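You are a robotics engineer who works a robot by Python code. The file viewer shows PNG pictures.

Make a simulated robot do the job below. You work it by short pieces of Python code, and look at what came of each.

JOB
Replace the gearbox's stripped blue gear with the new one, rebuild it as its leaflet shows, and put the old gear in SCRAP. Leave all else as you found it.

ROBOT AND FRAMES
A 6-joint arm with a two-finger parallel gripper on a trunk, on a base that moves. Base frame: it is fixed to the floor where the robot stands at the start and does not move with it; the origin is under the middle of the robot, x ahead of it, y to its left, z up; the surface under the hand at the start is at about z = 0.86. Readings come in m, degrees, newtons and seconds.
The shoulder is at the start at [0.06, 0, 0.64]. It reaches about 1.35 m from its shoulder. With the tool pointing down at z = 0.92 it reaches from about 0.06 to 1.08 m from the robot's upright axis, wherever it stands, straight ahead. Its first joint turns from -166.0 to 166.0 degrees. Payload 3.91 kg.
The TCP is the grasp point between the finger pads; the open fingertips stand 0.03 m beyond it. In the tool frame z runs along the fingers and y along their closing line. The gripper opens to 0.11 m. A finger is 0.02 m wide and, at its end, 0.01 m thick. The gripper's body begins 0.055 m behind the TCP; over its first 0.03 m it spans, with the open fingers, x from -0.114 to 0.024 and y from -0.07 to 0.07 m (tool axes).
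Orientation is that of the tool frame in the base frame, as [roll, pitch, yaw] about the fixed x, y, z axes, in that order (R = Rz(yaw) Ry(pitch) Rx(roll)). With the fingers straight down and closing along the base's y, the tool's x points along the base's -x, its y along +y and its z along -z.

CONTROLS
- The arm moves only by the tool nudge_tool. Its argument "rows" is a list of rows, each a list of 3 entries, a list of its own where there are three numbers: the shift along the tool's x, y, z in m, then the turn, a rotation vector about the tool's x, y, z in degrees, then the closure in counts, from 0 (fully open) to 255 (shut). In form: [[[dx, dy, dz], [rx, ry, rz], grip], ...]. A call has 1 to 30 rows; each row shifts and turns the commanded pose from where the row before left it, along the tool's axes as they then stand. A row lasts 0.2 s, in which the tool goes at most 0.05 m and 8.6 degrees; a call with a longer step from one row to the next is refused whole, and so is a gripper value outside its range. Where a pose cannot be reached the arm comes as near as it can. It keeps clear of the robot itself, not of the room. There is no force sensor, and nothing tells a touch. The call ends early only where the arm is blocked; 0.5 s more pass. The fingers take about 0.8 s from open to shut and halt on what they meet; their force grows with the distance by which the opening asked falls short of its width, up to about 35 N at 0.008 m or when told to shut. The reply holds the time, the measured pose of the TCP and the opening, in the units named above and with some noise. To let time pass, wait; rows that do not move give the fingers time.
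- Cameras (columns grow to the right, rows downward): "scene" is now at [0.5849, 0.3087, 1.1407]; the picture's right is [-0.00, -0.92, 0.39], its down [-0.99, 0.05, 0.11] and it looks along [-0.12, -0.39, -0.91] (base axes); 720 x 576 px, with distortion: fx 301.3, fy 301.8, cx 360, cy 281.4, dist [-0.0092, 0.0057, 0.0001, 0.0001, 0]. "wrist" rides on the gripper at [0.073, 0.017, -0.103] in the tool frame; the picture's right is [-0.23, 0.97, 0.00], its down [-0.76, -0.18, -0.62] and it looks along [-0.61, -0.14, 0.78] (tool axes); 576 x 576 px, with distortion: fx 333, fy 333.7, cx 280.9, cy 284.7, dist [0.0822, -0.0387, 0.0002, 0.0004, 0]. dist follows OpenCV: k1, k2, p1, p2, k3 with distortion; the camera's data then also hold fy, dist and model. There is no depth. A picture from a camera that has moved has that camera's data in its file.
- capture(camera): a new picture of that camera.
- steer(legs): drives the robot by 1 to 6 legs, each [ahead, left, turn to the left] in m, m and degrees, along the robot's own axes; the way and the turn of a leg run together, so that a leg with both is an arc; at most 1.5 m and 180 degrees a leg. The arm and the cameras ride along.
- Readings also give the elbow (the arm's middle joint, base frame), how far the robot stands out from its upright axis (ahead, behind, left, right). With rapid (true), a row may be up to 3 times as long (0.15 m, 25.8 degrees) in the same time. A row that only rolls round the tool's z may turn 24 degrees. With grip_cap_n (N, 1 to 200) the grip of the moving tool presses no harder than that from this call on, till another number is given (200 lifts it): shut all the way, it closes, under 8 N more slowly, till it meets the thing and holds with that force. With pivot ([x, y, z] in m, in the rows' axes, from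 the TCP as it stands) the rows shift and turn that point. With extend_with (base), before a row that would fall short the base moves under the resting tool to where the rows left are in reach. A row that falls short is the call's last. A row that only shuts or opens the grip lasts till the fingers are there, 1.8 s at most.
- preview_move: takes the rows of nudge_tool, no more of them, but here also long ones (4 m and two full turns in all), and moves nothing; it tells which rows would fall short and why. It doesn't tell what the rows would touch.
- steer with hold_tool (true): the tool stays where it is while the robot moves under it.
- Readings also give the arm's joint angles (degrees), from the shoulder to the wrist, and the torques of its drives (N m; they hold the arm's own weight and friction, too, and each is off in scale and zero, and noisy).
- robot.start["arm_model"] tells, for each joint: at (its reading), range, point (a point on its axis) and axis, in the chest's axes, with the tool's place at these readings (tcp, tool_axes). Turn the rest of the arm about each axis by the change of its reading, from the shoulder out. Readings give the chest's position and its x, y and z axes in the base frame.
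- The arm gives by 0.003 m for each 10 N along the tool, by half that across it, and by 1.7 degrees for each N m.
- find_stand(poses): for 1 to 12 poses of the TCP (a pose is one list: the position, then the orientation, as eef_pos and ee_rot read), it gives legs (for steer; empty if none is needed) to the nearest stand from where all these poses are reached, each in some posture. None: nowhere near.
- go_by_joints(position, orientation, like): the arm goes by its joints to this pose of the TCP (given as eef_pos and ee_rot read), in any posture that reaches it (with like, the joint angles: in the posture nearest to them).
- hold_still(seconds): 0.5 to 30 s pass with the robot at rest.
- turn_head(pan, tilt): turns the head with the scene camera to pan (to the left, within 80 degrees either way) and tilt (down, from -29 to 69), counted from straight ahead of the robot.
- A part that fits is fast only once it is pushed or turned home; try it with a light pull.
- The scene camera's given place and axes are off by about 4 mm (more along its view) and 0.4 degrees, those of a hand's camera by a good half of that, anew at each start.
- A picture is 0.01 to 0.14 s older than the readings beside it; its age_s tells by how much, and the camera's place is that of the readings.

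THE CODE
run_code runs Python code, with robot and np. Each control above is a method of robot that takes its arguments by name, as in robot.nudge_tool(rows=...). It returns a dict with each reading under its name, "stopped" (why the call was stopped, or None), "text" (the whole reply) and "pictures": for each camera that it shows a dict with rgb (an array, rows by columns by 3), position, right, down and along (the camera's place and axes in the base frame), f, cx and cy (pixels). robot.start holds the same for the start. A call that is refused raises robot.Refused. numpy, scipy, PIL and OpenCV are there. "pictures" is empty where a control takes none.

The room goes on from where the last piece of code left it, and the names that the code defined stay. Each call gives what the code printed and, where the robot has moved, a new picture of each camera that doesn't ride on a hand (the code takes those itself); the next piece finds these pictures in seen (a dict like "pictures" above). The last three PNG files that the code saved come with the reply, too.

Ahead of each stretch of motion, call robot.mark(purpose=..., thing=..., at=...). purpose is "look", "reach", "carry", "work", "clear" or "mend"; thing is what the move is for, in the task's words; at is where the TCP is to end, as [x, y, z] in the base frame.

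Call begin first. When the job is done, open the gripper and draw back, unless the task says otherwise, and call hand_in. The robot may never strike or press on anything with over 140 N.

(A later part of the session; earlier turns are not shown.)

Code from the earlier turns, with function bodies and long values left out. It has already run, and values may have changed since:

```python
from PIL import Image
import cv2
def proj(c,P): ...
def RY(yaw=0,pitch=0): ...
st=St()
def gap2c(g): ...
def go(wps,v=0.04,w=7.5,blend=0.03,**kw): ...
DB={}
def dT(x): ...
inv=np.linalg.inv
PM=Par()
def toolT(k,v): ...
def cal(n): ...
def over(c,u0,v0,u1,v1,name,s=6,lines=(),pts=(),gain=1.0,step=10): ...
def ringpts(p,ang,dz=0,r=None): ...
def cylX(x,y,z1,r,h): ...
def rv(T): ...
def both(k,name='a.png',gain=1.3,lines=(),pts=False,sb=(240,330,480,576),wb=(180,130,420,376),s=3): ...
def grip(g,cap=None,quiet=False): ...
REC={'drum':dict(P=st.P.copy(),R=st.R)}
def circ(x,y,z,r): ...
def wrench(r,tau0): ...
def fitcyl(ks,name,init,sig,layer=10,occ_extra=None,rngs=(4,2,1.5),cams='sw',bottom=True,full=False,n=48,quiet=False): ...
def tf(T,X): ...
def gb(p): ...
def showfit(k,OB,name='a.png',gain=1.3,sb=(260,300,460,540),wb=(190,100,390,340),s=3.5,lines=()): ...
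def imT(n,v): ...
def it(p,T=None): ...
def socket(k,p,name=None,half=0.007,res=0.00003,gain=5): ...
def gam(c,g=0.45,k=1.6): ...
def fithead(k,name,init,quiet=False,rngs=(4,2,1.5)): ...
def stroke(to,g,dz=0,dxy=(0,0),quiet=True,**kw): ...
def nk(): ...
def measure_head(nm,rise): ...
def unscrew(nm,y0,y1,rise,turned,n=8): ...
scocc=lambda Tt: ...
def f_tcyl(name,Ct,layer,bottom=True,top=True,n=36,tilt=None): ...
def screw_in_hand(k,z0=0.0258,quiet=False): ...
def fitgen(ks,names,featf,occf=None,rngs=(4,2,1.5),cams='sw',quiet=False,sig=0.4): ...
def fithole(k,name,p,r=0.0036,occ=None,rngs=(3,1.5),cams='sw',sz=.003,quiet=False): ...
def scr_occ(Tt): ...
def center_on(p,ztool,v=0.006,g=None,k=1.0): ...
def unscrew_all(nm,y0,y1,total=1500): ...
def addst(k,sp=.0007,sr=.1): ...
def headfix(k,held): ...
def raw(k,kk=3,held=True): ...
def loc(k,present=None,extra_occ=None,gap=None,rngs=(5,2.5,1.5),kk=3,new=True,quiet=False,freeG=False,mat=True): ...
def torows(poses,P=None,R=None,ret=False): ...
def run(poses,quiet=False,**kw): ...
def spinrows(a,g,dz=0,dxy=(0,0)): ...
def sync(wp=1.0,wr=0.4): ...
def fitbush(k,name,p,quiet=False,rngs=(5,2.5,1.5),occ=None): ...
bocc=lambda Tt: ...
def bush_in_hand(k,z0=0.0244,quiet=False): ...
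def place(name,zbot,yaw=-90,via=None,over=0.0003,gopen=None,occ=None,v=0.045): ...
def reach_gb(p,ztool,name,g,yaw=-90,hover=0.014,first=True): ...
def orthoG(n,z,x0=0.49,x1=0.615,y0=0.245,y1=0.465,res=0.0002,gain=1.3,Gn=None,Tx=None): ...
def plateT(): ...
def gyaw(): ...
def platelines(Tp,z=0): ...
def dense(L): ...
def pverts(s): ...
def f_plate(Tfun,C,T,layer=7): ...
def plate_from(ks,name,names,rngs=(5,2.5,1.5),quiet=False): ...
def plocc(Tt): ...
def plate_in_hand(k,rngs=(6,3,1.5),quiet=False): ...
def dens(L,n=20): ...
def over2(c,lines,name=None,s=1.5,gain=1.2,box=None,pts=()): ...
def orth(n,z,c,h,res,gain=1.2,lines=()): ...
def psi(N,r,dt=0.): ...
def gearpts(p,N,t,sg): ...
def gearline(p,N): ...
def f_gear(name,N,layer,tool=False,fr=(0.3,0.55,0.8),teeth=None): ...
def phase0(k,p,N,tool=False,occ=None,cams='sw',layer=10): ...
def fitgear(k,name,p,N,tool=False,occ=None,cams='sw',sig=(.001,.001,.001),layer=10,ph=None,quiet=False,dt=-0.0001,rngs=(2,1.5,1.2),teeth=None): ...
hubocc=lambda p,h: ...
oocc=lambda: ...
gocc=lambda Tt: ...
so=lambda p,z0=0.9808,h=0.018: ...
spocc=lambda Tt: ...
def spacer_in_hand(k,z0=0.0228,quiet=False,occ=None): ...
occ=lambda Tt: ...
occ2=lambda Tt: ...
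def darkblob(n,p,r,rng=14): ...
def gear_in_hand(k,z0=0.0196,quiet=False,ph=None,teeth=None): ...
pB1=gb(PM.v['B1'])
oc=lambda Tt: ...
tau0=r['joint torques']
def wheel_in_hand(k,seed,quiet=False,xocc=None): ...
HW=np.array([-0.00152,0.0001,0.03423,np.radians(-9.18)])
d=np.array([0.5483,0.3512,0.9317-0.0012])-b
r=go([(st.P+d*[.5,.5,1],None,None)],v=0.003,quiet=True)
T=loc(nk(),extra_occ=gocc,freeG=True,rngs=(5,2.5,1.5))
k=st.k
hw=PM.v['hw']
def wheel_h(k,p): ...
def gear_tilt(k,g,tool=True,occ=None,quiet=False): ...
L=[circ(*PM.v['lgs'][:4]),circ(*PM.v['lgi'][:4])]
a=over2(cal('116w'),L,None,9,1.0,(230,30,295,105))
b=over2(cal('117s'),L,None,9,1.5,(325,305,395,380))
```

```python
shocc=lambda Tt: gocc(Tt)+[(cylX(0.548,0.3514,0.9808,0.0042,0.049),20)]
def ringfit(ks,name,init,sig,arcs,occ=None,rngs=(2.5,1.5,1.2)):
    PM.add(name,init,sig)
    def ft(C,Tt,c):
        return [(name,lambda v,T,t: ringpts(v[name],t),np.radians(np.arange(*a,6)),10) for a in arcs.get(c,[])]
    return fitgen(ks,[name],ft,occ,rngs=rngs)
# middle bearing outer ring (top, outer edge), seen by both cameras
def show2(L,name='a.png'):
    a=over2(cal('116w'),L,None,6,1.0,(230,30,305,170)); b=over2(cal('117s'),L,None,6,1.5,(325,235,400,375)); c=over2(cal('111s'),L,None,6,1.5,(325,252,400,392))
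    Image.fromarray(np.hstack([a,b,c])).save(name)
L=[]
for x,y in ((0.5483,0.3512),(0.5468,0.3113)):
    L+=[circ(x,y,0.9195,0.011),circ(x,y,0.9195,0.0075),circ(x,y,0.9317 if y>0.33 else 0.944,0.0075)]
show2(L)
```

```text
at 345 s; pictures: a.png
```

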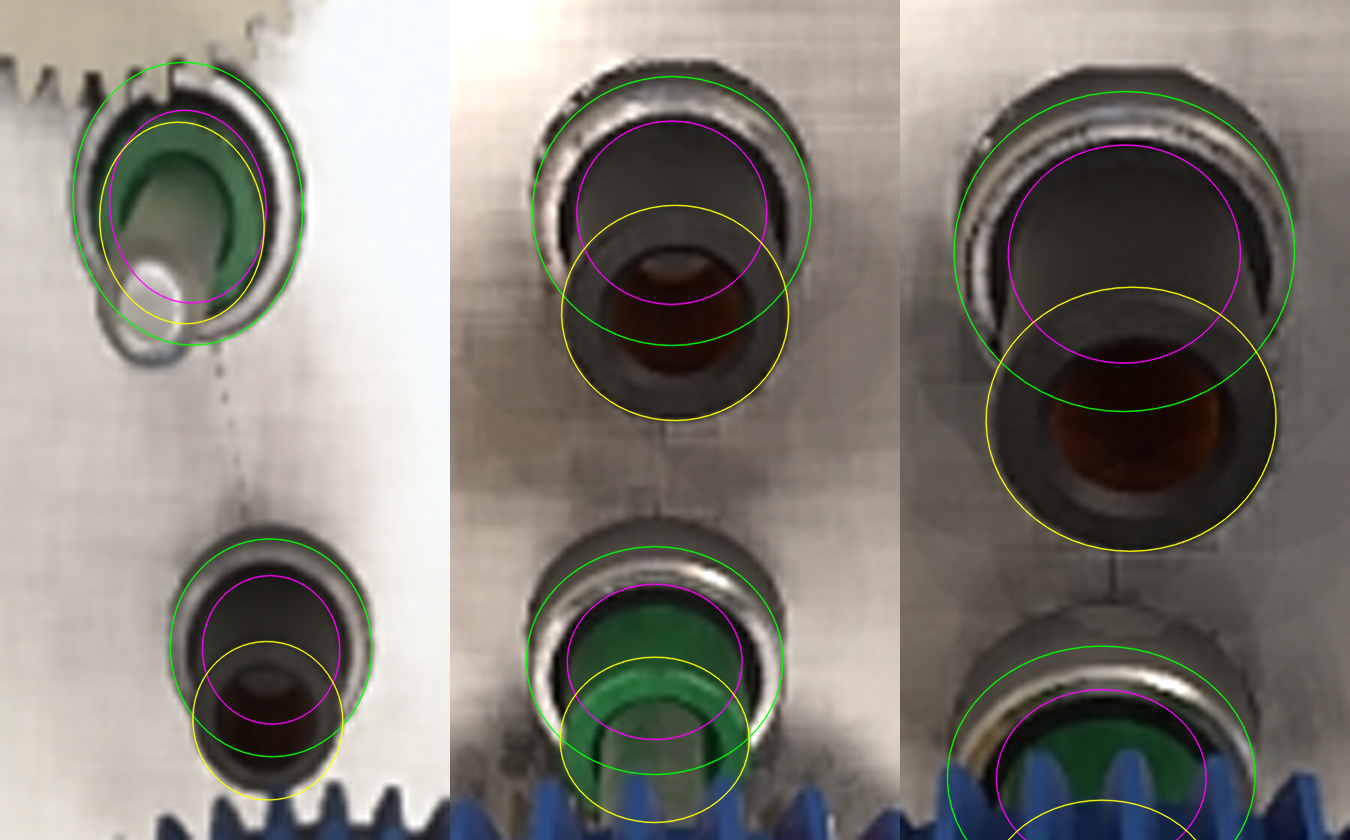

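```python
robot.mark(purpose='clear',thing='new blue gear',at=[0.548,0.352,1.03])
grip(gap2c(0.029),quiet=True)
st.gears=[0,1]
T=loc(nk(),freeG=True,rngs=(5,2.5,1.5)); k=st.k
shaft_occ=lambda Tt:[(cylX(0.5483,0.3513,0.981,0.0045,0.027),25),(cylX(pB1[0],pB1[1],0.967,0.0077,0.025),25),(cylX(pB1[0],pB1[1],0.981,0.0045,0.025),25),(cylX(*REC['lbs'][:3],0.0077,0.02),25)]
gear_tilt(k,np.array([0.5486,0.3513,0.9407,np.radians(9.2)]),tool=False,occ=shaft_occ); REC['blue1']=PM.v['gt'].copy()
q=st.P.copy(); t=REC['orangeSpot']['top']
robot.mark(purpose='reach',thing='orange gear',at=[float(t[0]),float(t[1]),float(t[2]+0.0195)])
r=go([(q+[0,0,0.02],None,None),(q+[0,0,0.055],None,None),([t[0]+0.03,0.20,1.015],RY(-90),gap2c(0.032)),([t[0],t[1],0.95],None,None),([t[0],t[1],t[2]+0.0195+0.014],None,None)],v=[0.015,0.03,0.045,0.04,0.02],blend=[0,0.012,0.04,0.015],quiet=True)
T=loc(nk(),rngs=(6,3,1.5)); k=st.k
OB=gear_in_hand(k,z0=0.0335)
```

```text
122 tool [548.7  352.9  972.19] true-cmd [0.4  0.62 0.01] [-0.04 -0.09 -0.07] n 249 med 0.18 bad 0.0 hd [0.02 0.01] fg [-0.05  0.14] G [ -3.84  -1.82 -26.44]
gear [548.72 351.45 940.74] phase 9.03 tilt deg [-0.12 -0.08] (364, 0.08349372255034869)
123 tool [443.3  140.92 914.79] true-cmd [0.56 1.55 0.23] [-0.18 -0.02 -0.02] n 71 med 0.06 bad 0.0 hd [0.01 0.08] fg [0.01 0.04] 
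hp 123 [-1.19 -0.84 34.  ] phase deg 1.46 (init 1.6 ) dt -0.11 sd [0.02 0.02 0.02 0.08 0.03] (166, 0.09610736463740133)
hw 123 [-1.14 -0.82 48.  ] phase deg 1.43 (init 1.46 ) dt -0.11 sd [0.02 0.01 0.02 0.02 0.02] (386, 0.08287552383180227)
at 350 s; pictures: scene
```

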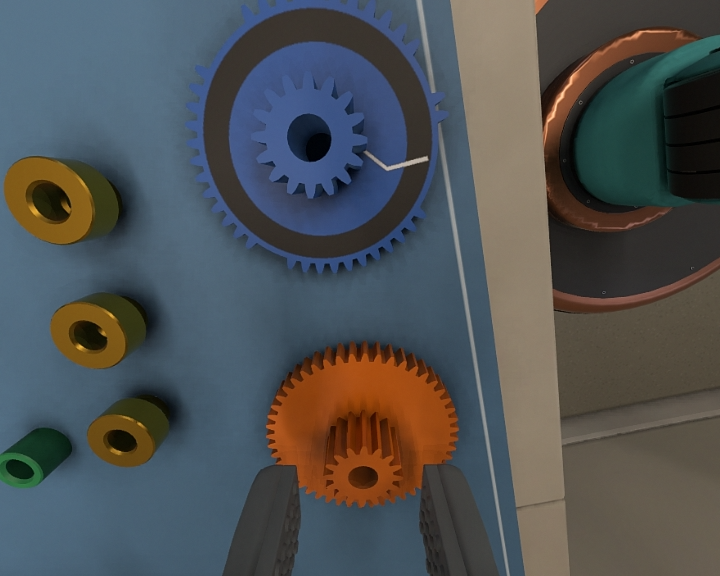

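```python
center_on(tf(st.T,PM.v['hp'][:3]),0.0200,v=0.009,g=gap2c(0.029))
T=loc(nk(),rngs=(5,2.5,1.5),extra_occ=gocc); k=st.k
OB=gear_in_hand(k,z0=0.020)
assert np.hypot(*PM.v['hp'][:2])<0.002 and 0.018<PM.v['hp'][2]<0.022
AX3=np.array([0.5467,0.3112])
robot.mark(purpose='carry',thing='orange gear',at=[0.5467,0.3112,0.986])
r=grip(255,cap=25,quiet=True); print(r['finger_gap'])
q=st.P.copy()
r=go([(q+[0,0,0.025],None,None),([q[0]+0.02,q[1]+0.015,1.0],None,None),([AX3[0]-0.005,0.24,1.035],RY(-90.5),None),([AX3[0],AX3[1]-0.001,1.03],None,None),([AX3[0],AX3[1]-0.001,1.0015],None,None)],v=[0.02,0.04,0.045,0.035,0.012],blend=[0.012,0.03,0.03,0.01]); st.yaw=-90.5; tau0=r['joint torques']
T=loc(nk(),extra_occ=gocc,freeG=True,rngs=(6,3,1.5)); k=st.k
OB=gear_in_hand(k,z0=0.020); hw=PM.v['hw']; gear_tilt(k,hw); print('bottom',np.round(tf(T,hw[:3]+[0,0,0.008])*1000,2))
both(k,'a.png',sb=(240,300,480,576),wb=(170,70,410,346),s=3)
```

```text
t 350.6 pos [0.4425 0.1406 0.9013] rot [-179.9, 0.2, 89.9] gap 0.0287 stopped None | meas-cmd mm [0.6 2.4 0.7] deg [-0.22  0.06 -0.12]
   q [-20.2, -17.3, 0.0, 124.0, -0.2, 73.4, 110.3] tau [-1.62, -9.77, 0.07, -18.26, -0.08, -0.21, 0.11]
124 tool [442.25 139.42 901.5 ] true-cmd [0.31 1.25 0.94] [-0.2   0.06 -0.02] n 65 med 0.06 bad 0.0 hd [ 0.02 -0.02] fg [0.02 0.03] 
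hp 124 [ 0.2   0.55 20.33] phase deg 1.41 (init 1.77 ) dt -0.08 sd [0.02 0.01 0.02 0.07 0.02] (176, 0.09717714446721051)
hw 124 [ 0.24  0.61 34.37] phase deg 1.45 (init 1.41 ) dt -0.08 sd [0.02 0.01 0.02 0.02 0.02] (315, 0.09653111341955432)
0.0178
t 355.3 pos [0.5471 0.3119 1.0019] rot [-179.9, 0.0, 89.4] gap 0.0178 stopped None | meas-cmd mm [0.4 1.7 0.4] deg [-0.02  0.06 -0.12]
   q [-32.6, -1.9, 0.0, 99.3, 0.2, 82.6, 123.2] tau [-1.13, -29.75, 0.69, -18.45, 0.15, -0.07, 0.05]
125 tool [ 546.76  310.75 1002.63] true-cmd [0.1  0.5  1.17] [ 0.12  0.1  -0.1 ] n 282 med 0.12 bad 0.01 hd [0.03 0.05] fg [-0.16  0.57] G [ -3.85  -2.04 -26.61]
hp 125 [ 0.13 -0.05 20.09] phase deg 1.4 (init 1.75 ) dt -0.05 sd [0.05 0.02 0.03 0.09 0.03] (84, 0.15097333026884543)
hw 125 [ 0.16  0.04 34.11] phase deg 1.39 (init 1.4 ) dt -0.1 sd [0.02 0.01 0.02 0.02 0.02] (339, 0.14775543362328653)
gear [1.90e-01 2.00e-02 3.41e+01] phase 1.44 tilt deg [-0.2   0.17] (424, 0.09231868479886707)
bottom [546.69 311.01 960.52]
at 355 s; pictures: scene, a.png
```

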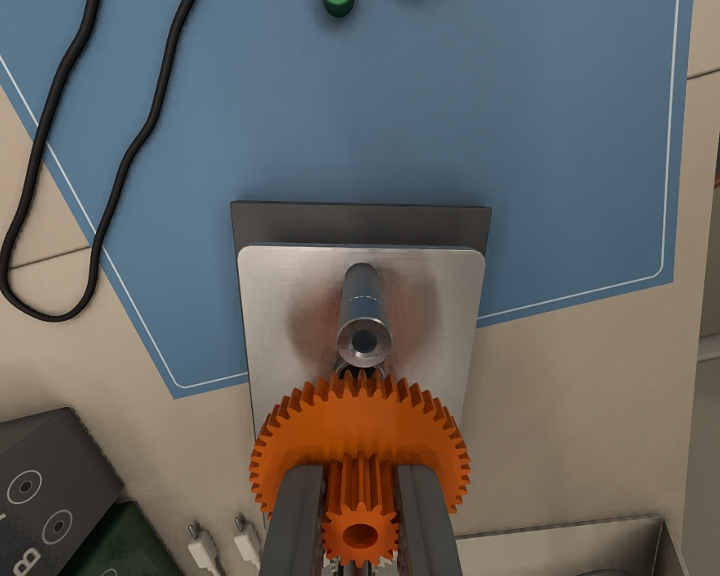

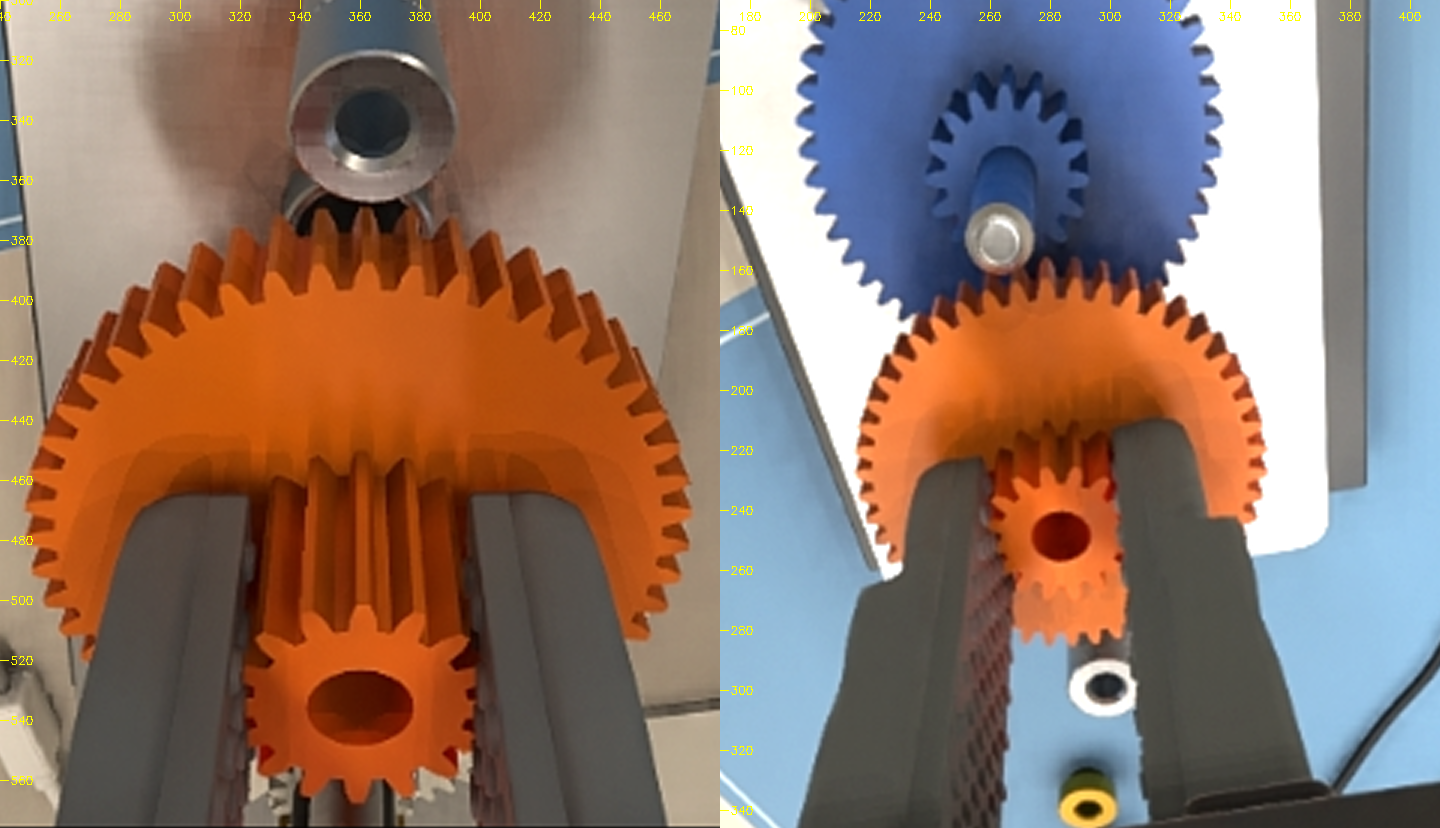

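```python
HW=PM.v['hw'][:4].copy()
def obot():
    global k,T
    T=loc(nk(),extra_occ=gocc,freeG=True,rngs=(5,2.5,1.5),quiet=True); k=st.k
    wheel_in_hand(k,HW,quiet=True); hw=PM.v['hw']; b=tf(T,hw[:3]+[0,0,0.008]); print(k,'bottom',np.round(b*1000,2),'in hand',np.round(hw[:3]*1000,2),'G',np.round(PM.v[st.G]*1000,2),'err',np.round(st.err*1000,2),np.round(st.rerr,2)); return b
r=go([(st.P+[0,0.0,-0.014],None,None)],v=0.005,quiet=True); print(wrench(r,tau0))
b=obot()
d=np.array([*AX3,0.9437])-b
if np.hypot(d[0],d[1])<0.0012 and b[2]<0.948:
    r=go([(st.P+d*[.8,.8,0.4],None,None),(st.P+d*[.8,.8,1],None,None)],v=0.0015,blend=0,quiet=True); print(wrench(r,tau0))
    b=obot()
```

```text
[-0.6   0.12 -0.41  0.05 -0.38  0.07]
126 bottom [546.48 310.71 946.16] in hand [ 0.14  0.04 34.13] G [ -3.84  -2.02 -27.14] err [-0.11  0.22  0.83] [ 0.11  0.08 -0.1 ]
[-0.01  1.45 -1.29 -0.26 -0.16 -0.04]
127 bottom [546.52 311.57 943.92] in hand [1.500e-01 3.000e-02 3.411e+01] G [ -3.82  -1.98 -26.88] err [-0.27  0.74  1.07] [ 0.03  0.08 -0.09]
at 357 s; pictures: scene
```

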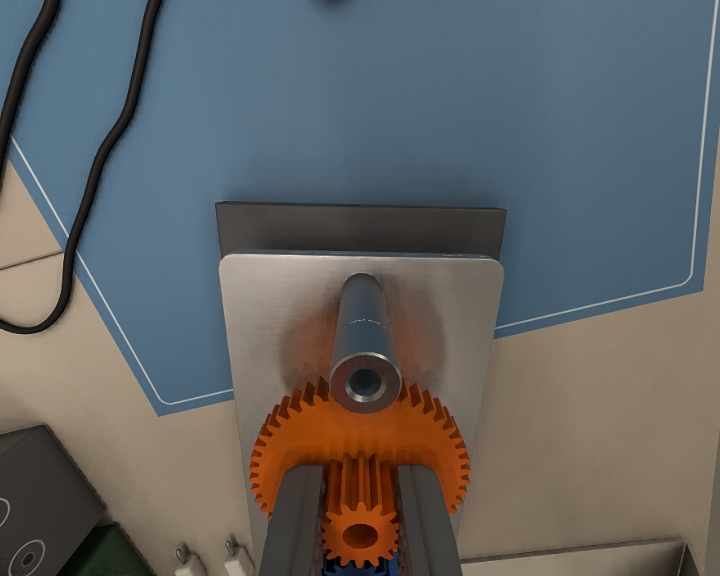

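```python
robot.mark(purpose='clear',thing='orange gear',at=[0.5467,0.311,1.03])
grip(gap2c(0.029),quiet=True)
st.gears=[0,1,2]
T=loc(nk(),freeG=True,rngs=(5,2.5,1.5)); k=st.k
pSR=gb(PM.v['SR'])
oocc2=lambda Tt:[(cylX(pSR[0],pSR[1],0.968,0.0067,0.05),25),(cylX(0.5483,0.3513,0.981,0.0045,0.027),25)]
OB=gear_tilt(k,np.array([0.5465,0.3115,0.952,np.radians(-2.0)]),tool=False,occ=oocc2); REC['orange1']=PM.v['gt'].copy()
showfit(k,OB,'a.png',sb=(240,336,480,576),wb=(170,90,410,330),s=3)
```

```text
128 tool [546.59 311.52 985.51] true-cmd [-0.25  0.87  0.55] [-0.07  0.14 -0.08] n 269 med 0.12 bad 0.0 hd [0.04 0.06] fg [-0.05  0.05] G [ -3.8   -1.91 -26.88]
gear [546.5  311.75 951.89] phase -2.05 tilt deg [ 0.03 -0.11] (411, 0.11319883667280309)
at 358 s; pictures: scene, a.png
```

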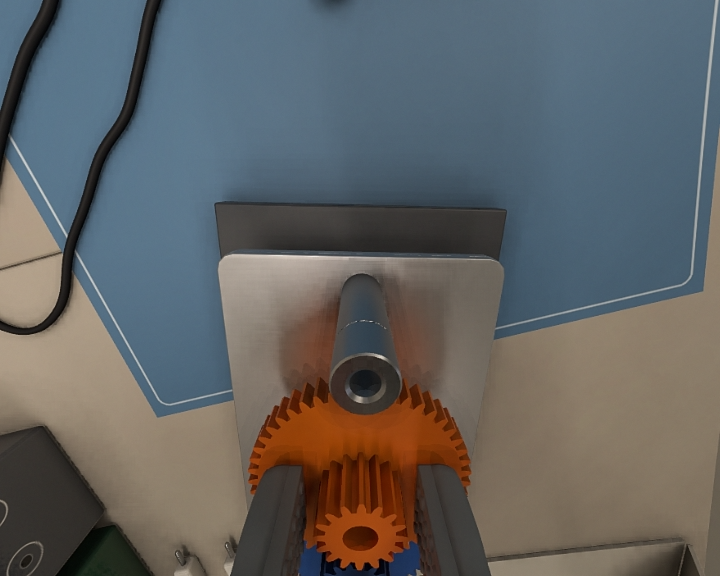

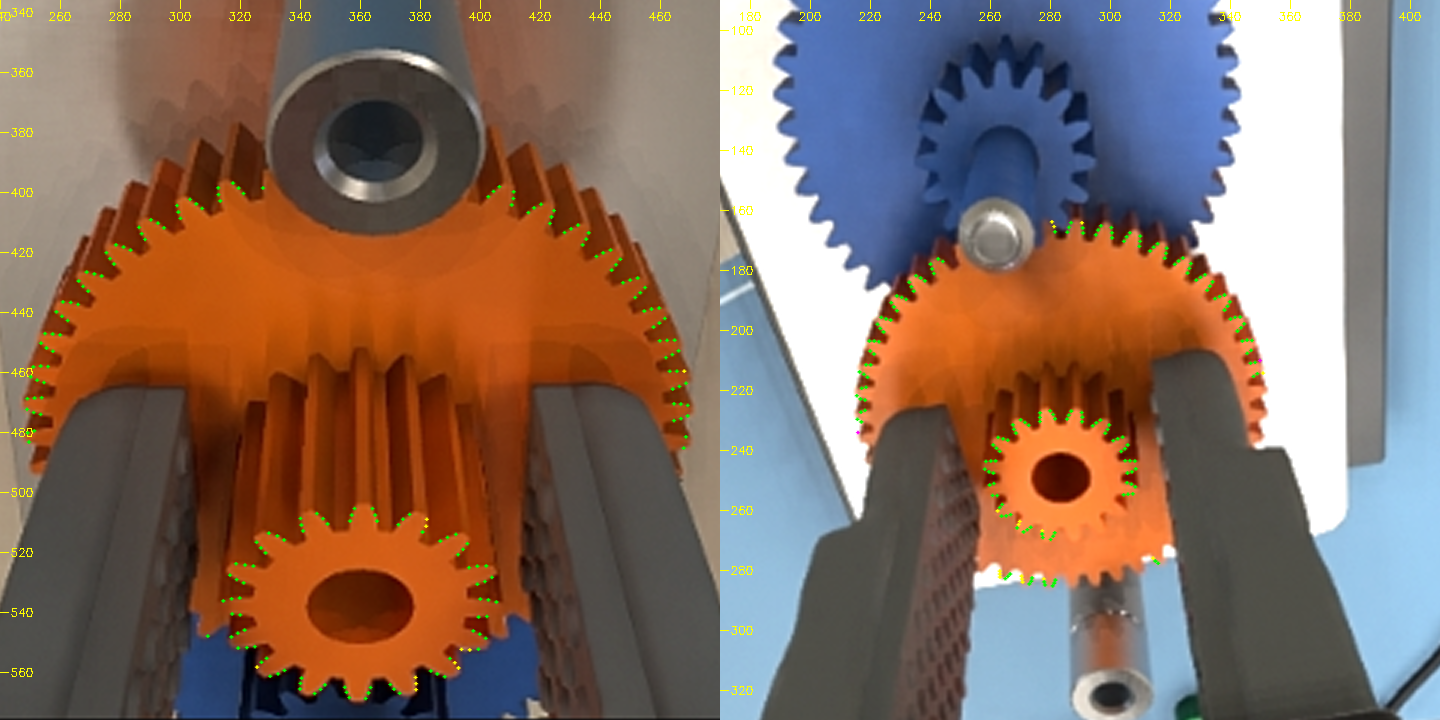

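```python
q=st.P.copy(); t=REC['greenSpot']['top']
robot.mark(purpose='reach',thing='green spacer',at=[float(t[0]),float(t[1]),float(t[2]+0.0235)])
r=go([(q+[0,0,0.018],None,None),(q+[0,0,0.04],None,None),([t[0],0.20,1.01],RY(-90),gap2c(0.025)),([t[0],t[1]-0.001,0.945],None,None),([t[0],t[1]-0.001,t[2]+0.0235+0.012],None,None)],v=[0.015,0.03,0.045,0.04,0.02],blend=[0,0.012,0.035,0.015],quiet=True); st.yaw=-90
T=loc(nk(),rngs=(6,3,1.5)); k=st.k
OB=fitcyl([k],'gsp',[*t,0.00745,0.0104],[.002,.002,.002,.00005,.0002],rngs=(6,3,1.5)); print(it(PM.v['gsp']))
center_on(PM.v['gsp'],0.0235,v=0.008,g=gap2c(0.022))
T=loc(nk(),rngs=(6,3,1.5)); k=st.k
OB=spacer_in_hand(k,z0=0.0235)
showfit(k,OB,'a.png',sb=(260,376,460,576),wb=(190,130,390,330))
```

```text
129 tool [553.45 147.57 905.21] true-cmd [-0.36 -0.67  0.42] [ 0.1  -0.08 -0.04] n 46 med 0.08 bad 0.0 hd [0.02 0.09] fg [ 0.   -0.11] 
gsp ['129'] [553.83 149.01 869.54   7.44  10.25] sd [0.02 0.03 0.04 0.03 0.08] n 96 med 0.08
[ 1.37  0.35 35.67]
t 362.1 pos [0.5536 0.1501 0.8918] rot [-180.0, -0.2, 89.9] gap 0.0216 stopped None | meas-cmd mm [-0.6  0.5 -0.8] deg [ 0.18 -0.04 -0.12]
   q [-17.0, -6.2, 0.0, 115.2, 0.0, 70.9, 106.9] tau [-0.94, -23.65, 0.22, -17.27, 0.04, -0.19, 0.07]
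130 tool [554.3  149.94 893.12] true-cmd [0.09 0.29 0.53] [ 0.07 -0.03  0.  ] n 39 med 0.15 bad 0.05 hd [-0.09  0.  ] fg [0.17 0.23] 
sp ['130'] [-1.02 -0.13 23.58  7.41 10.37] sd [0.03 0.02 0.04 0.03 0.07] n 95 med 0.16
at 362 s; pictures: scene, a.png
```

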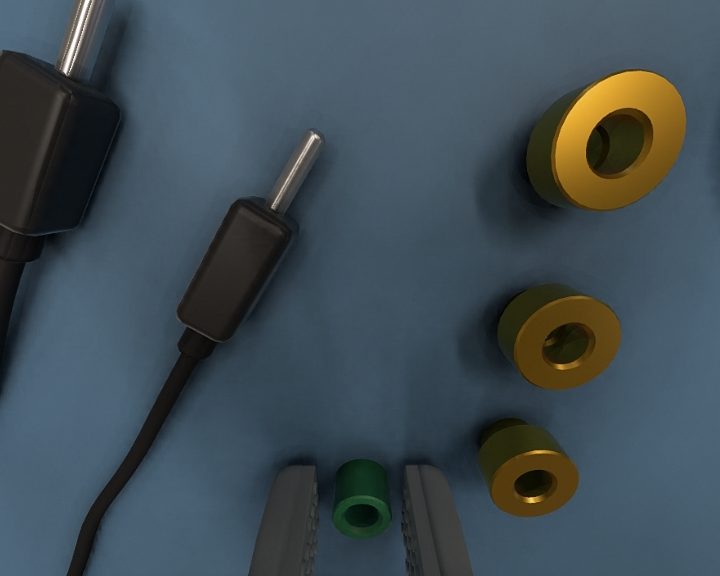

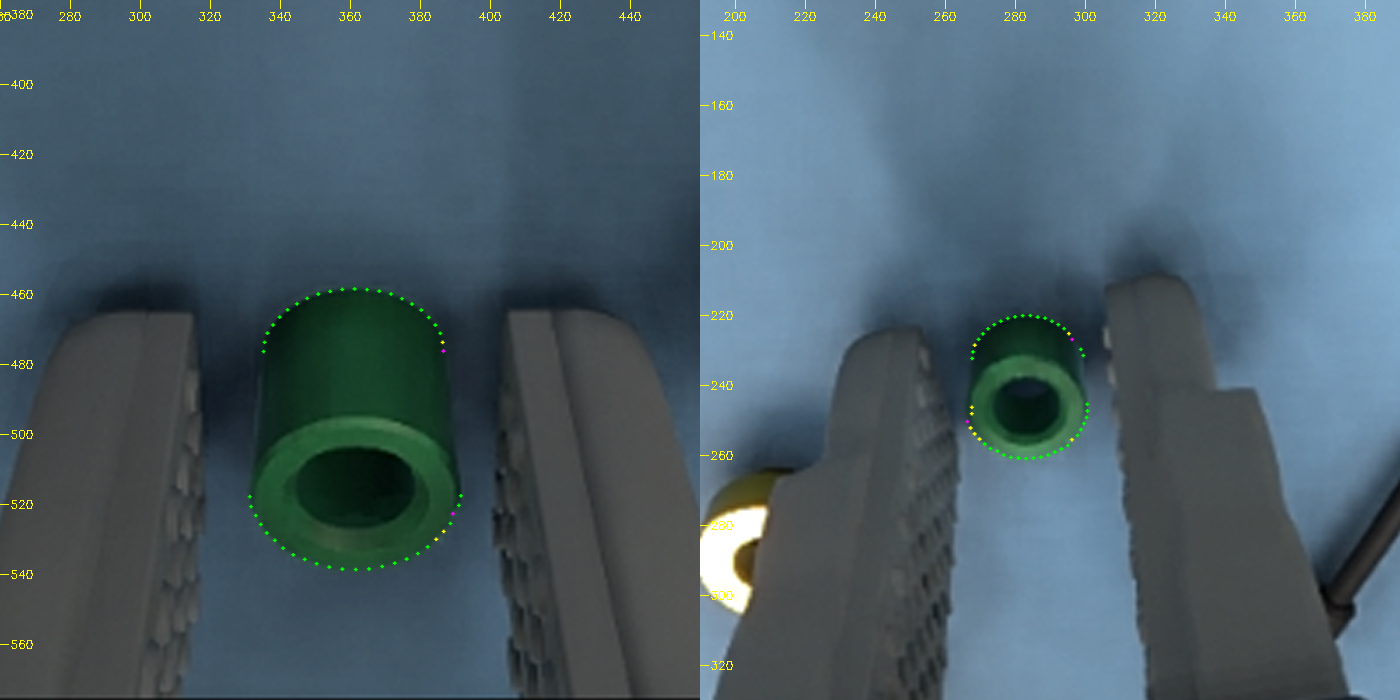

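```python
robot.mark(purpose='carry',thing='green spacer',at=[0.548,0.352,0.989])
r=grip(255,cap=18,quiet=True); print(r['finger_gap'])
q=st.P.copy()
r=go([(q+[0,0,0.025],None,None),([q[0],q[1]+0.02,1.0],None,None),([0.549,0.26,1.045],RY(-90),None),([0.5482,0.352,1.045],None,None),([0.5482,0.352,1.028],None,None)],v=[0.02,0.04,0.045,0.035,0.01],blend=[0.012,0.03,0.03,0.008]); tau0=r['joint torques']
T=loc(nk(),extra_occ=spocc,freeG=True,rngs=(6,3,1.5)); k=st.k
OB=spacer_in_hand(k,z0=0.0232); sp=PM.v['sp']
def shaft_top(k,name,p,occ=None,cams='sw',quiet=False):
    "rim under the chamfer (r 4 mm), seen on its far side, and the flat top"
    PM.add(name,[p[0],p[1],0.9808],[.002,.002,.0003])
    def ft(C,Tt,c):
        v=PM.v[name]; a=np.linspace(0,2*np.pi,28,endpoint=False); d=v[:2]-C[:2]; d/=np.linalg.norm(d); s=np.cos(a)*d[0]+np.sin(a)*d[1]
        return [(name,lambda v,T,t: ringpts([*v[name],0.0028],t),a,10),(name,lambda v,T,t: ringpts([*v[name],0.004],t,0.0012),a[(s>-0.1)&(s<0.6)],10)]
    return fitgen([k],[name],ft,occ,rngs=(4,2,1.2),cams=cams,quiet=quiet)
OB2=shaft_top(k,'sht',[0.5481,0.3515],spocc); shaft_top('128','sht0',[0.5481,0.3515],cams='w')
print('bottom - shaft',np.round((tf(T,sp[:3]+[0,0,0.0106])-PM.v['sht'])*1000,2))
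showfit(k,OB2,'a.png',sb=(290,410,430,560),wb=(220,160,360,310),s=5)
```

```text
0.0137
t 366.8 pos [0.5495 0.3519 1.0274] rot [-179.9, 0.0, 90.1] gap 0.0137 stopped None | meas-cmd mm [ 1.3 -0.1 -0.6] deg [-0.02  0.06  0.08]
   q [-35.8, 0.4, 0.0, 94.1, 0.0, 85.5, 125.8] tau [-1.04, -33.03, -0.59, -18.2, -0.05, -0.17, 0.03]
131 tool [ 548.84  352.01 1028.48] true-cmd [0.61 0.02 0.51] [-0.08  0.1  -0.02] n 430 med 0.09 bad 0.01 hd [0.04 0.08] fg [-0.07  0.13] G [ -3.78  -1.78 -26.48]
sp ['131'] [-1.37 -0.   23.1   7.46 10.28] sd [0.04 0.04 0.04 0.04 0.09] n 51 med 0.11
sht ['131'] [548.61 351.38 980.79] sd [0.04 0.29 0.28] n 31 med 0.26
sht0 ['128'] [548.72 351.08 980.73] sd [0.06 0.11 0.29] n 32 med 0.32
bottom - shaft [ 0.14 -0.77 13.99]
at 367 s; pictures: scene, a.png
```

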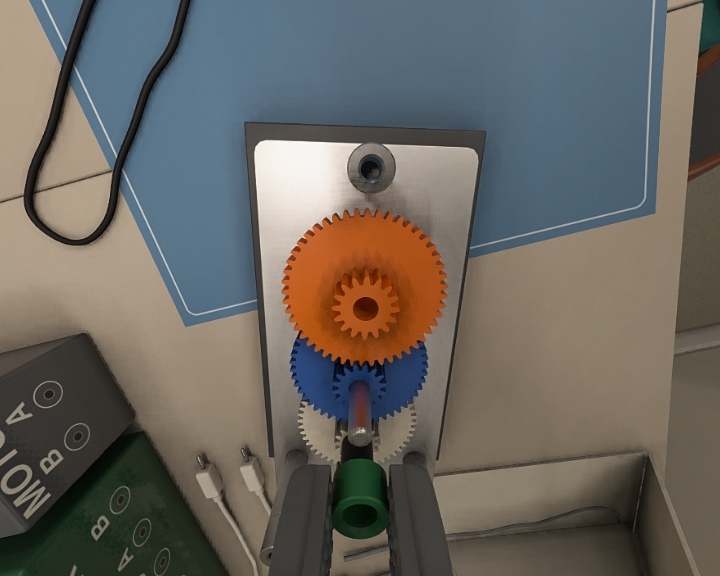

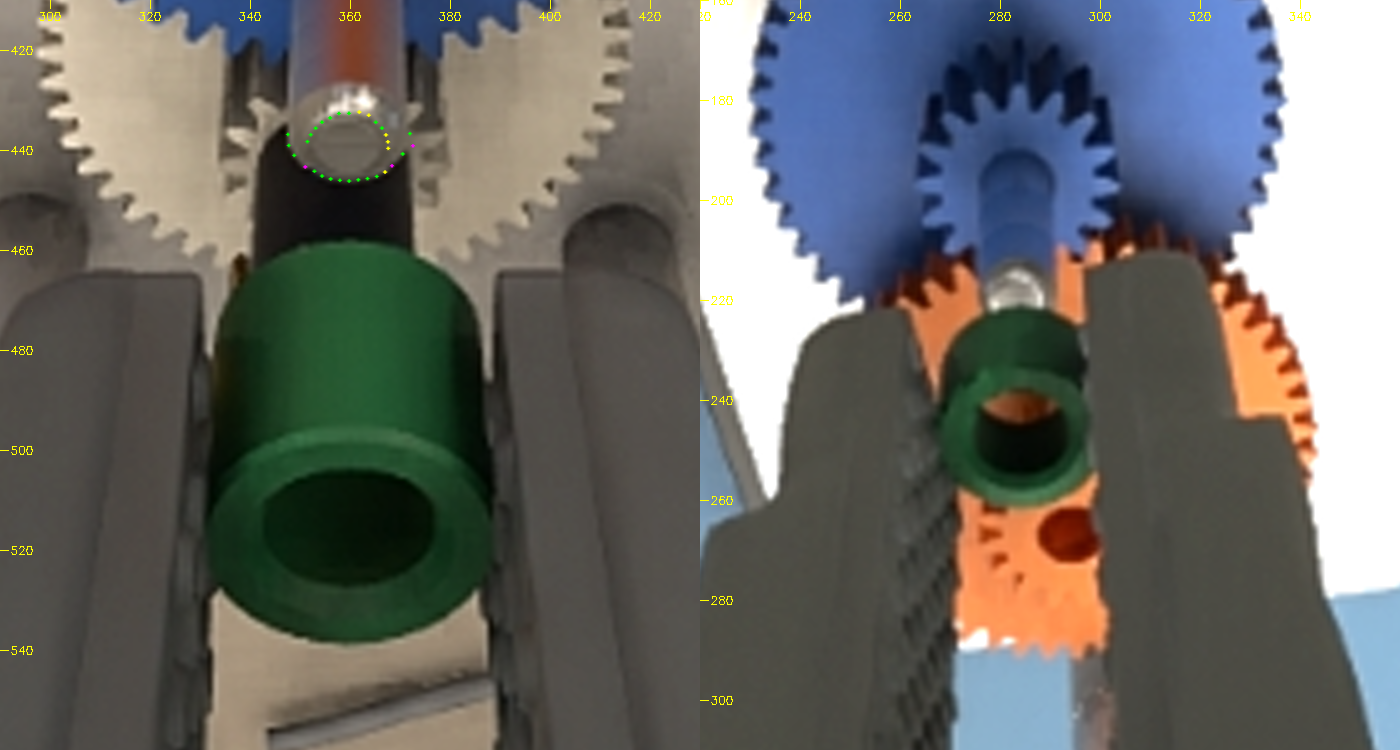

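```python
sh=np.array([0.5486,0.3513,0.9808]); SP=sp[:3]+[0,0,0.0106]
def spb(quiet=True):
    global k,T
    T=loc(nk(),extra_occ=spocc,freeG=True,rngs=(5,2.5,1.5),quiet=True); k=st.k; b=tf(T,SP); print(k,'bottom',np.round(b*1000,2),'err',np.round(st.err*1000,2)); return b
r=go([(st.P+[-0.0001,0.0006,-0.011],None,None)],v=0.005,quiet=True)
b=spb(); d=sh-b
r=go([(st.P+[d[0]*.7,d[1]*.7,-0.002],None,None),(st.P+[d[0]*.7,d[1]*.7,-0.009],None,None)],v=0.003,blend=0,quiet=True); print(wrench(r,tau0))
b=spb(); spacer_in_hand(k,z0=0.0231,occ=lambda Tt:[(cylX(sh[0],sh[1],0.9808,0.0042,0.002),80)])
if b[2]<0.977 and abs(PM.v['sp'][2]-0.0231)<0.0005:
    d=np.array([0.5485,0.3513,0.9547-0.0005])-b
    r=go([(st.P+d*[.6,.6,0.8],None,None),(st.P+d*[.6,.6,1],None,None)],v=[0.007,0.003],blend=0,quiet=True); print(wrench(r,tau0))
    b=spb()
both(k,'a.png',sb=(260,376,460,576),wb=(190,130,390,330),s=3.5)
```

```text
132 bottom [548.21 351.59 983.79] err [0.15 0.4  0.52]
[-0.35  0.17 -0.51  0.15 -0.03 -0.02]
133 bottom [548.22 351.41 974.24] err [-0.11  0.44 -0.03]
sp ['133'] [-1.32  0.   23.1   7.43 10.34] sd [0.04 0.05 0.04 0.04 0.09] n 51 med 0.13
[-0.7  -0.07 -1.2   0.16  0.05 -0.  ]
134 bottom [548.29 351.39 955.05] err [-0.23  0.53  0.78]
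at 370 s; pictures: scene, a.png
```

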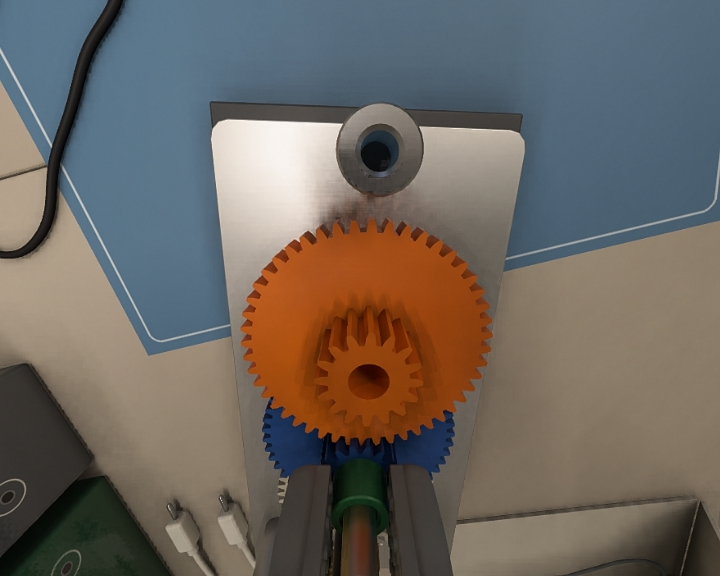

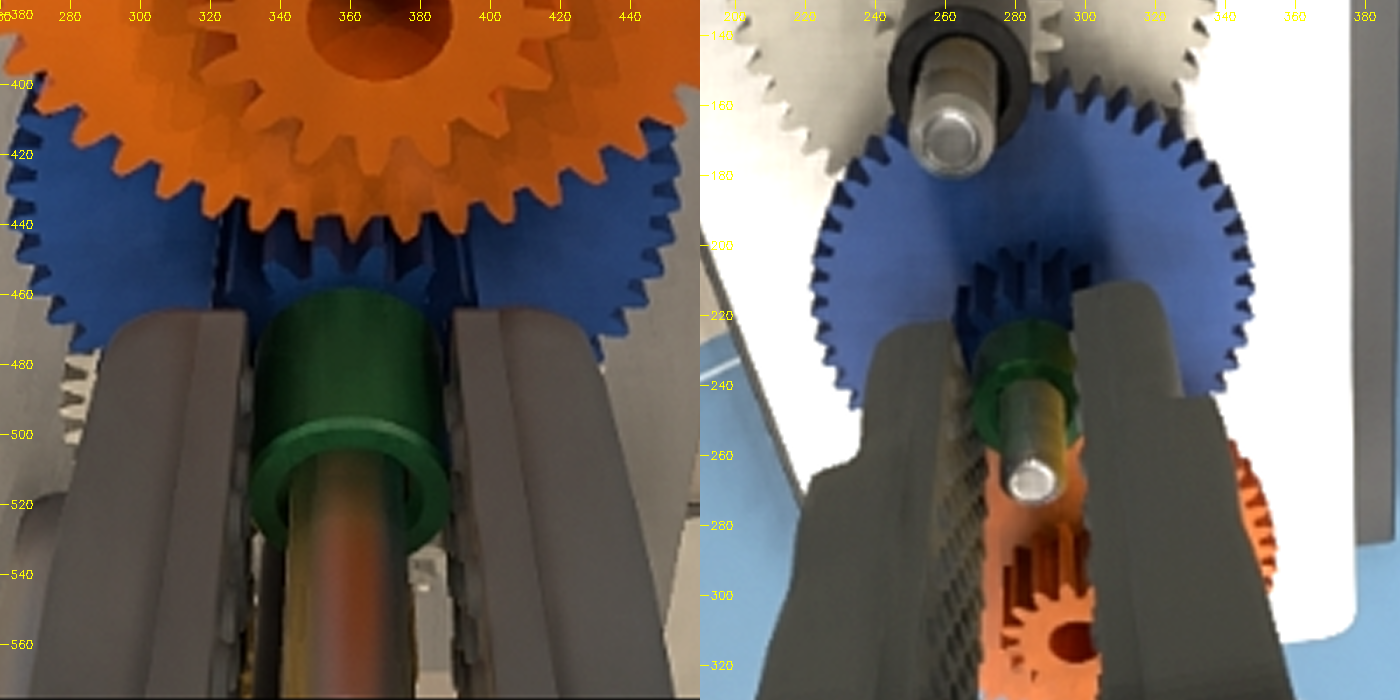

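```python
robot.mark(purpose='clear',thing='green spacer',at=[0.548,0.352,1.04])
grip(gap2c(0.024),quiet=True)
T=loc(nk(),freeG=True,rngs=(5,2.5,1.5)); k=st.k
OB1=fitcyl([k],'gsp',[0.5483,0.3514,0.9653,0.00748,0.0103],[.001,.001,.001,.0001,.0002],occ_extra=lambda Tt:[so([0.5485,0.3513])],rngs=(4,2,1.5)); print('was',np.round(REC['gsp0']*1000,2))
gear_tilt(k,REC['orange1'],tool=False,occ=oocc2)
q=st.P.copy(); t=REC['plateRail']['T'][:3,3]
robot.mark(purpose='reach',thing='clear plate',at=[float(t[0]),float(t[1]),float(t[2])])
r=go([(q+[0,0,0.02],None,None),(q+[0,0,0.058],None,None),([q[0]+0.05,0.2,1.05],None,None),([t[0]-0.012,t[1]+0.04,1.03],RY(-75.4),gap2c(0.088)),([t[0],t[1],0.97],None,None),([t[0],t[1],t[2]+0.022],None,None)],v=[0.015,0.03,0.048,0.048,0.04,0.02],blend=[0,0.012,0.04,0.04,0.015]); st.yaw=-75.4
k=nk(); T=raw(k,held=False); print(k,np.round(T[:3,3],4))
Tp0=REC['plateRail']['T']@REC['plateRail']['PH']
def plate_world(k,Tp0,name='pw',rngs=(6,3,1.5),quiet=False,sz=.001,occ=None):
    PM.add(name,np.zeros(6),[.002,.002,sz,.002,.002,.02])
    OB=fitgen([k],[name],lambda C,Tt,c: f_plate(lambda v,T: Tp0@dT(v[name]),C,Tt),occ,rngs=rngs,quiet=quiet); return Tp0@dT(PM.v[name]),OB
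Tp,OB=plate_world(k,Tp0); print(np.round(inv(T)@Tp,4))
showfit(k,OB,'a.png',sb=(200,0,520,576),wb=(70,0,420,380),s=1.6)
```

```text
135 tool [548.4  352.75 988.24] true-cmd [-0.2   0.44  0.26] [-0.17  0.16 -0.01] n 282 med 0.11 bad 0.01 hd [0.03 0.07] fg [-0.02 -0.02] G [ -3.85  -1.79 -26.68]
gsp ['135'] [548.22 351.46 965.44   7.38  10.39] sd [0.02 0.04 0.06 0.03 0.1 ] n 69 med 0.19
was [548.28 351.47 965.52   7.34  10.83]
gear [546.51 311.82 951.95] phase -1.95 tilt deg [-0.08 -0.09] (452, 0.11751496563316233)
t 376.0 pos [ 0.7779 -0.1694  0.921 ] rot [-179.8, -0.3, 104.5] gap 0.0879 stopped None | meas-cmd mm [-0.5  1.4  1. ] deg [ 0.22  0.23 -0.12]
   q [13.3, 14.2, 0.0, 88.3, 0.2, 77.6, 62.2] tau [-0.68, -50.92, 0.17, -17.67, 0.2, -0.27, 0.06]
136 [ 0.7781 -0.1699  0.9216]
pw ['136'] [-0.03 -0.88 -1.1  -0.84 -0.83  3.01] sd [0.02 0.03 0.05 0.76 1.93 0.27] n 189 med 0.25
[[ 7.70e-03  1.00e+00  3.70e-03 -1.34e-02]
 [ 1.00e+00 -7.70e-03 -5.00e-03 -2.00e-04]
 [-4.90e-03  3.70e-03 -1.00e+00  4.65e-02]
 [ 0.00e+00  0.00e+00  0.00e+00  1.00e+00]]
at 376 s; pictures: scene, a.png
```

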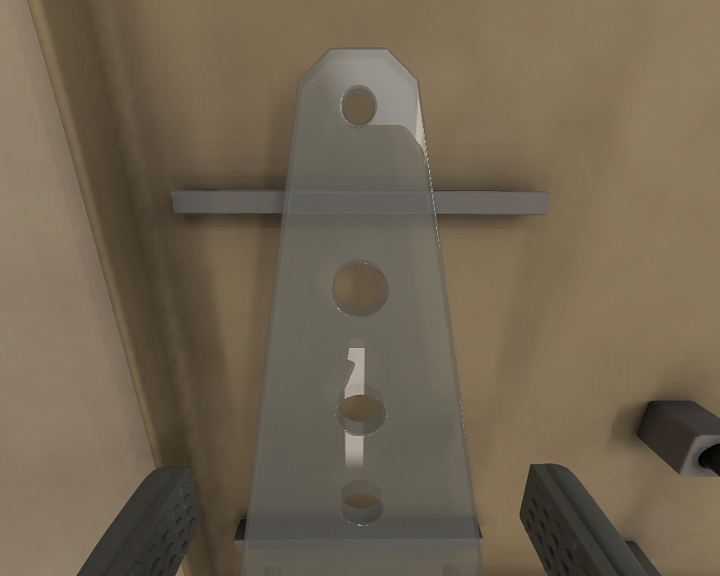

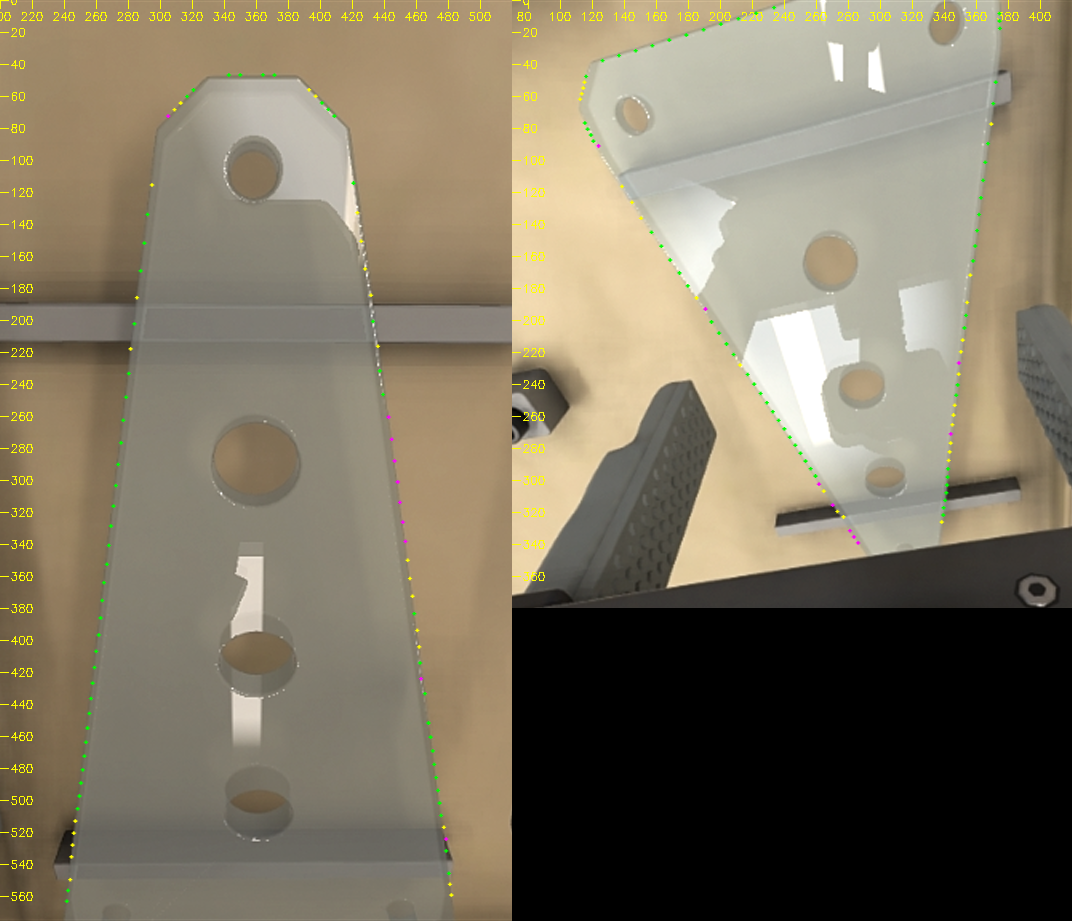

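```python
want=tf(Tp,[0,0.0115,0.0218]); d=want-T[:3,3]; print(d)
r=go([(st.P+d*[1,1,0.5],RY(-75.0),None),(st.P+d,None,gap2c(0.079))],v=0.009,blend=0); st.yaw=-75.0
k=nk(); T=raw(k,held=True)
Tp,OB=plate_world(k,Tp); print(np.round(inv(T)@Tp,4))
```

```text
[-7.99741372e-05 -1.80672742e-03 -2.47206959e-02]
t 377.2 pos [ 0.7783 -0.1724  0.8958] rot [179.8, 0.0, 104.9] gap 0.0788 stopped None | meas-cmd mm [-0.   0.1  0.5] deg [ 0.03 -0.23 -0.12]
   q [13.5, 14.5, 0.0, 90.6, 0.1, 74.5, 61.6] tau [-0.64, -50.68, -0.06, -17.83, 0.13, -0.29, -0.01]
pw ['137'] [ 0.21  0.21  1.02 -3.46 -1.14 -0.31] sd [0.02 0.03 0.04 0.57 1.92 0.26] n 131 med 0.22
[[ 0.00e+00  1.00e+00  1.80e-03 -1.06e-02]
 [ 1.00e+00 -0.00e+00  4.00e-04  5.00e-04]
 [ 4.00e-04  1.80e-03 -1.00e+00  2.00e-02]
 [ 0.00e+00  0.00e+00  0.00e+00  1.00e+00]]
at 377 s; pictures: scene
```

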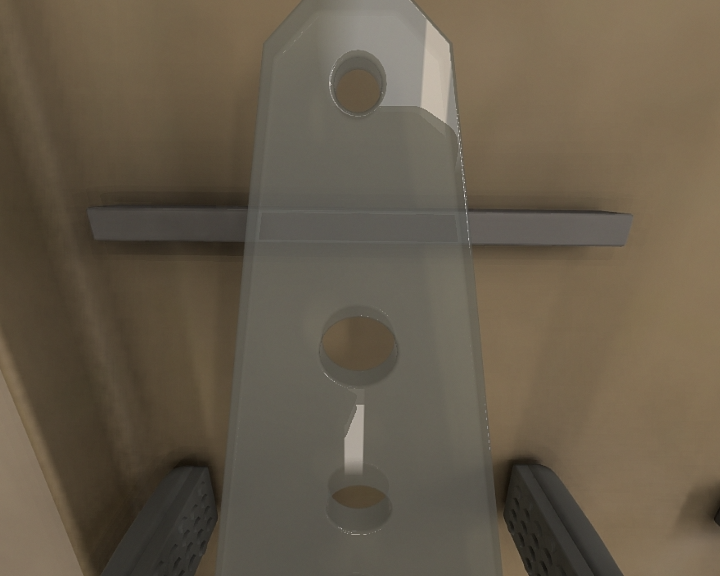

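```python
Tseat=plateT()@dT(PM.v['pl0']); print(np.round(Tseat,4))
st.PH=inv(T)@Tp
def plate_in_hand(k,rngs=(4,2,1.5),quiet=False):
    PM.add('ph',np.zeros(6),[.001,.001,.001,.01,.002,.02]); PH=st.PH.copy()
    OB=fitgen([k],['ph'],lambda C,Tt,c: f_plate(lambda v,T: T@PH@dT(v['ph']),C,Tt),rngs=rngs,quiet=quiet); st.PH=PH@dT(PM.v['ph']); return OB
g=tf(Tseat,[0,0.0106,0.020]); robot.mark(purpose='carry',thing='clear plate',at=g.tolist())
r=grip(255,cap=18,quiet=True); print(r['finger_gap'])
q=st.P.copy(); yw=np.degrees(np.arctan2(Tseat[1,1],Tseat[0,1]))-180; print(yw)
r=go([(q+[0,0,0.03],None,None),(q+[-0.005,0.015,0.13],None,None),([0.70,0.03,1.05],None,None),([g[0]+0.004,0.30,1.05],RY(yw),None),([g[0],g[1],1.045],None,None),([g[0],g[1],1.016],None,None)],v=[0.015,0.035,0.045,0.045,0.03,0.012],blend=[0.012,0.03,0.05,0.03,0.01]); st.yaw=yw; tau0=r['joint torques']
T=loc(nk(),extra_occ=plocc,freeG=True,rngs=(6,3,1.5)); k=st.k
OB=plate_in_hand(k); print(np.round(st.PH,4))
Tseat=plateT()@dT(PM.v['pl0']); E=inv(Tseat)@T@st.PH; print('plate vs seat',np.round(E[:3,3]*1000,2),np.round(rv(E),2))
Image.fromarray(DB[k+'w']['rgb']).save('w.png')
```

```text
[[ 9.993e-01  3.710e-02 -6.000e-04  5.481e-01]
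 [-3.710e-02  9.993e-01  5.000e-04  3.512e-01]
 [ 6.000e-04 -5.000e-04  1.000e+00  9.727e-01]
 [ 0.000e+00  0.000e+00  0.000e+00  1.000e+00]]
0.0701
-92.12494352965939
t 384.0 pos [0.5464 0.3621 1.0175] rot [-180.0, -0.2, 88.2] gap 0.0701 stopped None | meas-cmd mm [-2.1  0.3  1.5] deg [ 0.18 -0.05  0.28]
   q [-36.6, 0.8, 0.0, 94.9, 0.1, 84.0, 128.5] tau [-1.67, -34.56, 0.37, -18.65, 0.09, -0.16, 0.04]
138 tool [ 547.61  361.96 1016.76] true-cmd [-0.87  0.13  0.79] [ 0.17 -0.08  0.21] n 188 med 0.1 bad 0.0 hd [0.03 0.09] fg [ 0.02 -0.12] G [ -3.8   -1.78 -26.26]
ph ['138'] [-0.5   0.34 -0.02 -1.91 -0.58 -0.94] sd [0.03 0.03 0.04 0.68 1.97 0.31] n 108 med 0.27
[[-9.00e-04  1.00e+00  3.70e-03 -1.03e-02]
 [ 1.00e+00  9.00e-04 -2.00e-04 -0.00e+00]
 [-2.00e-04  3.70e-03 -1.00e+00  2.00e-02]
 [ 0.00e+00  0.00e+00  0.00e+00  1.00e+00]]
plate vs seat [-0.87  0.52 24.05] [ 0.01 -0.    0.18]
at 384 s; pictures: scene, w.png
```

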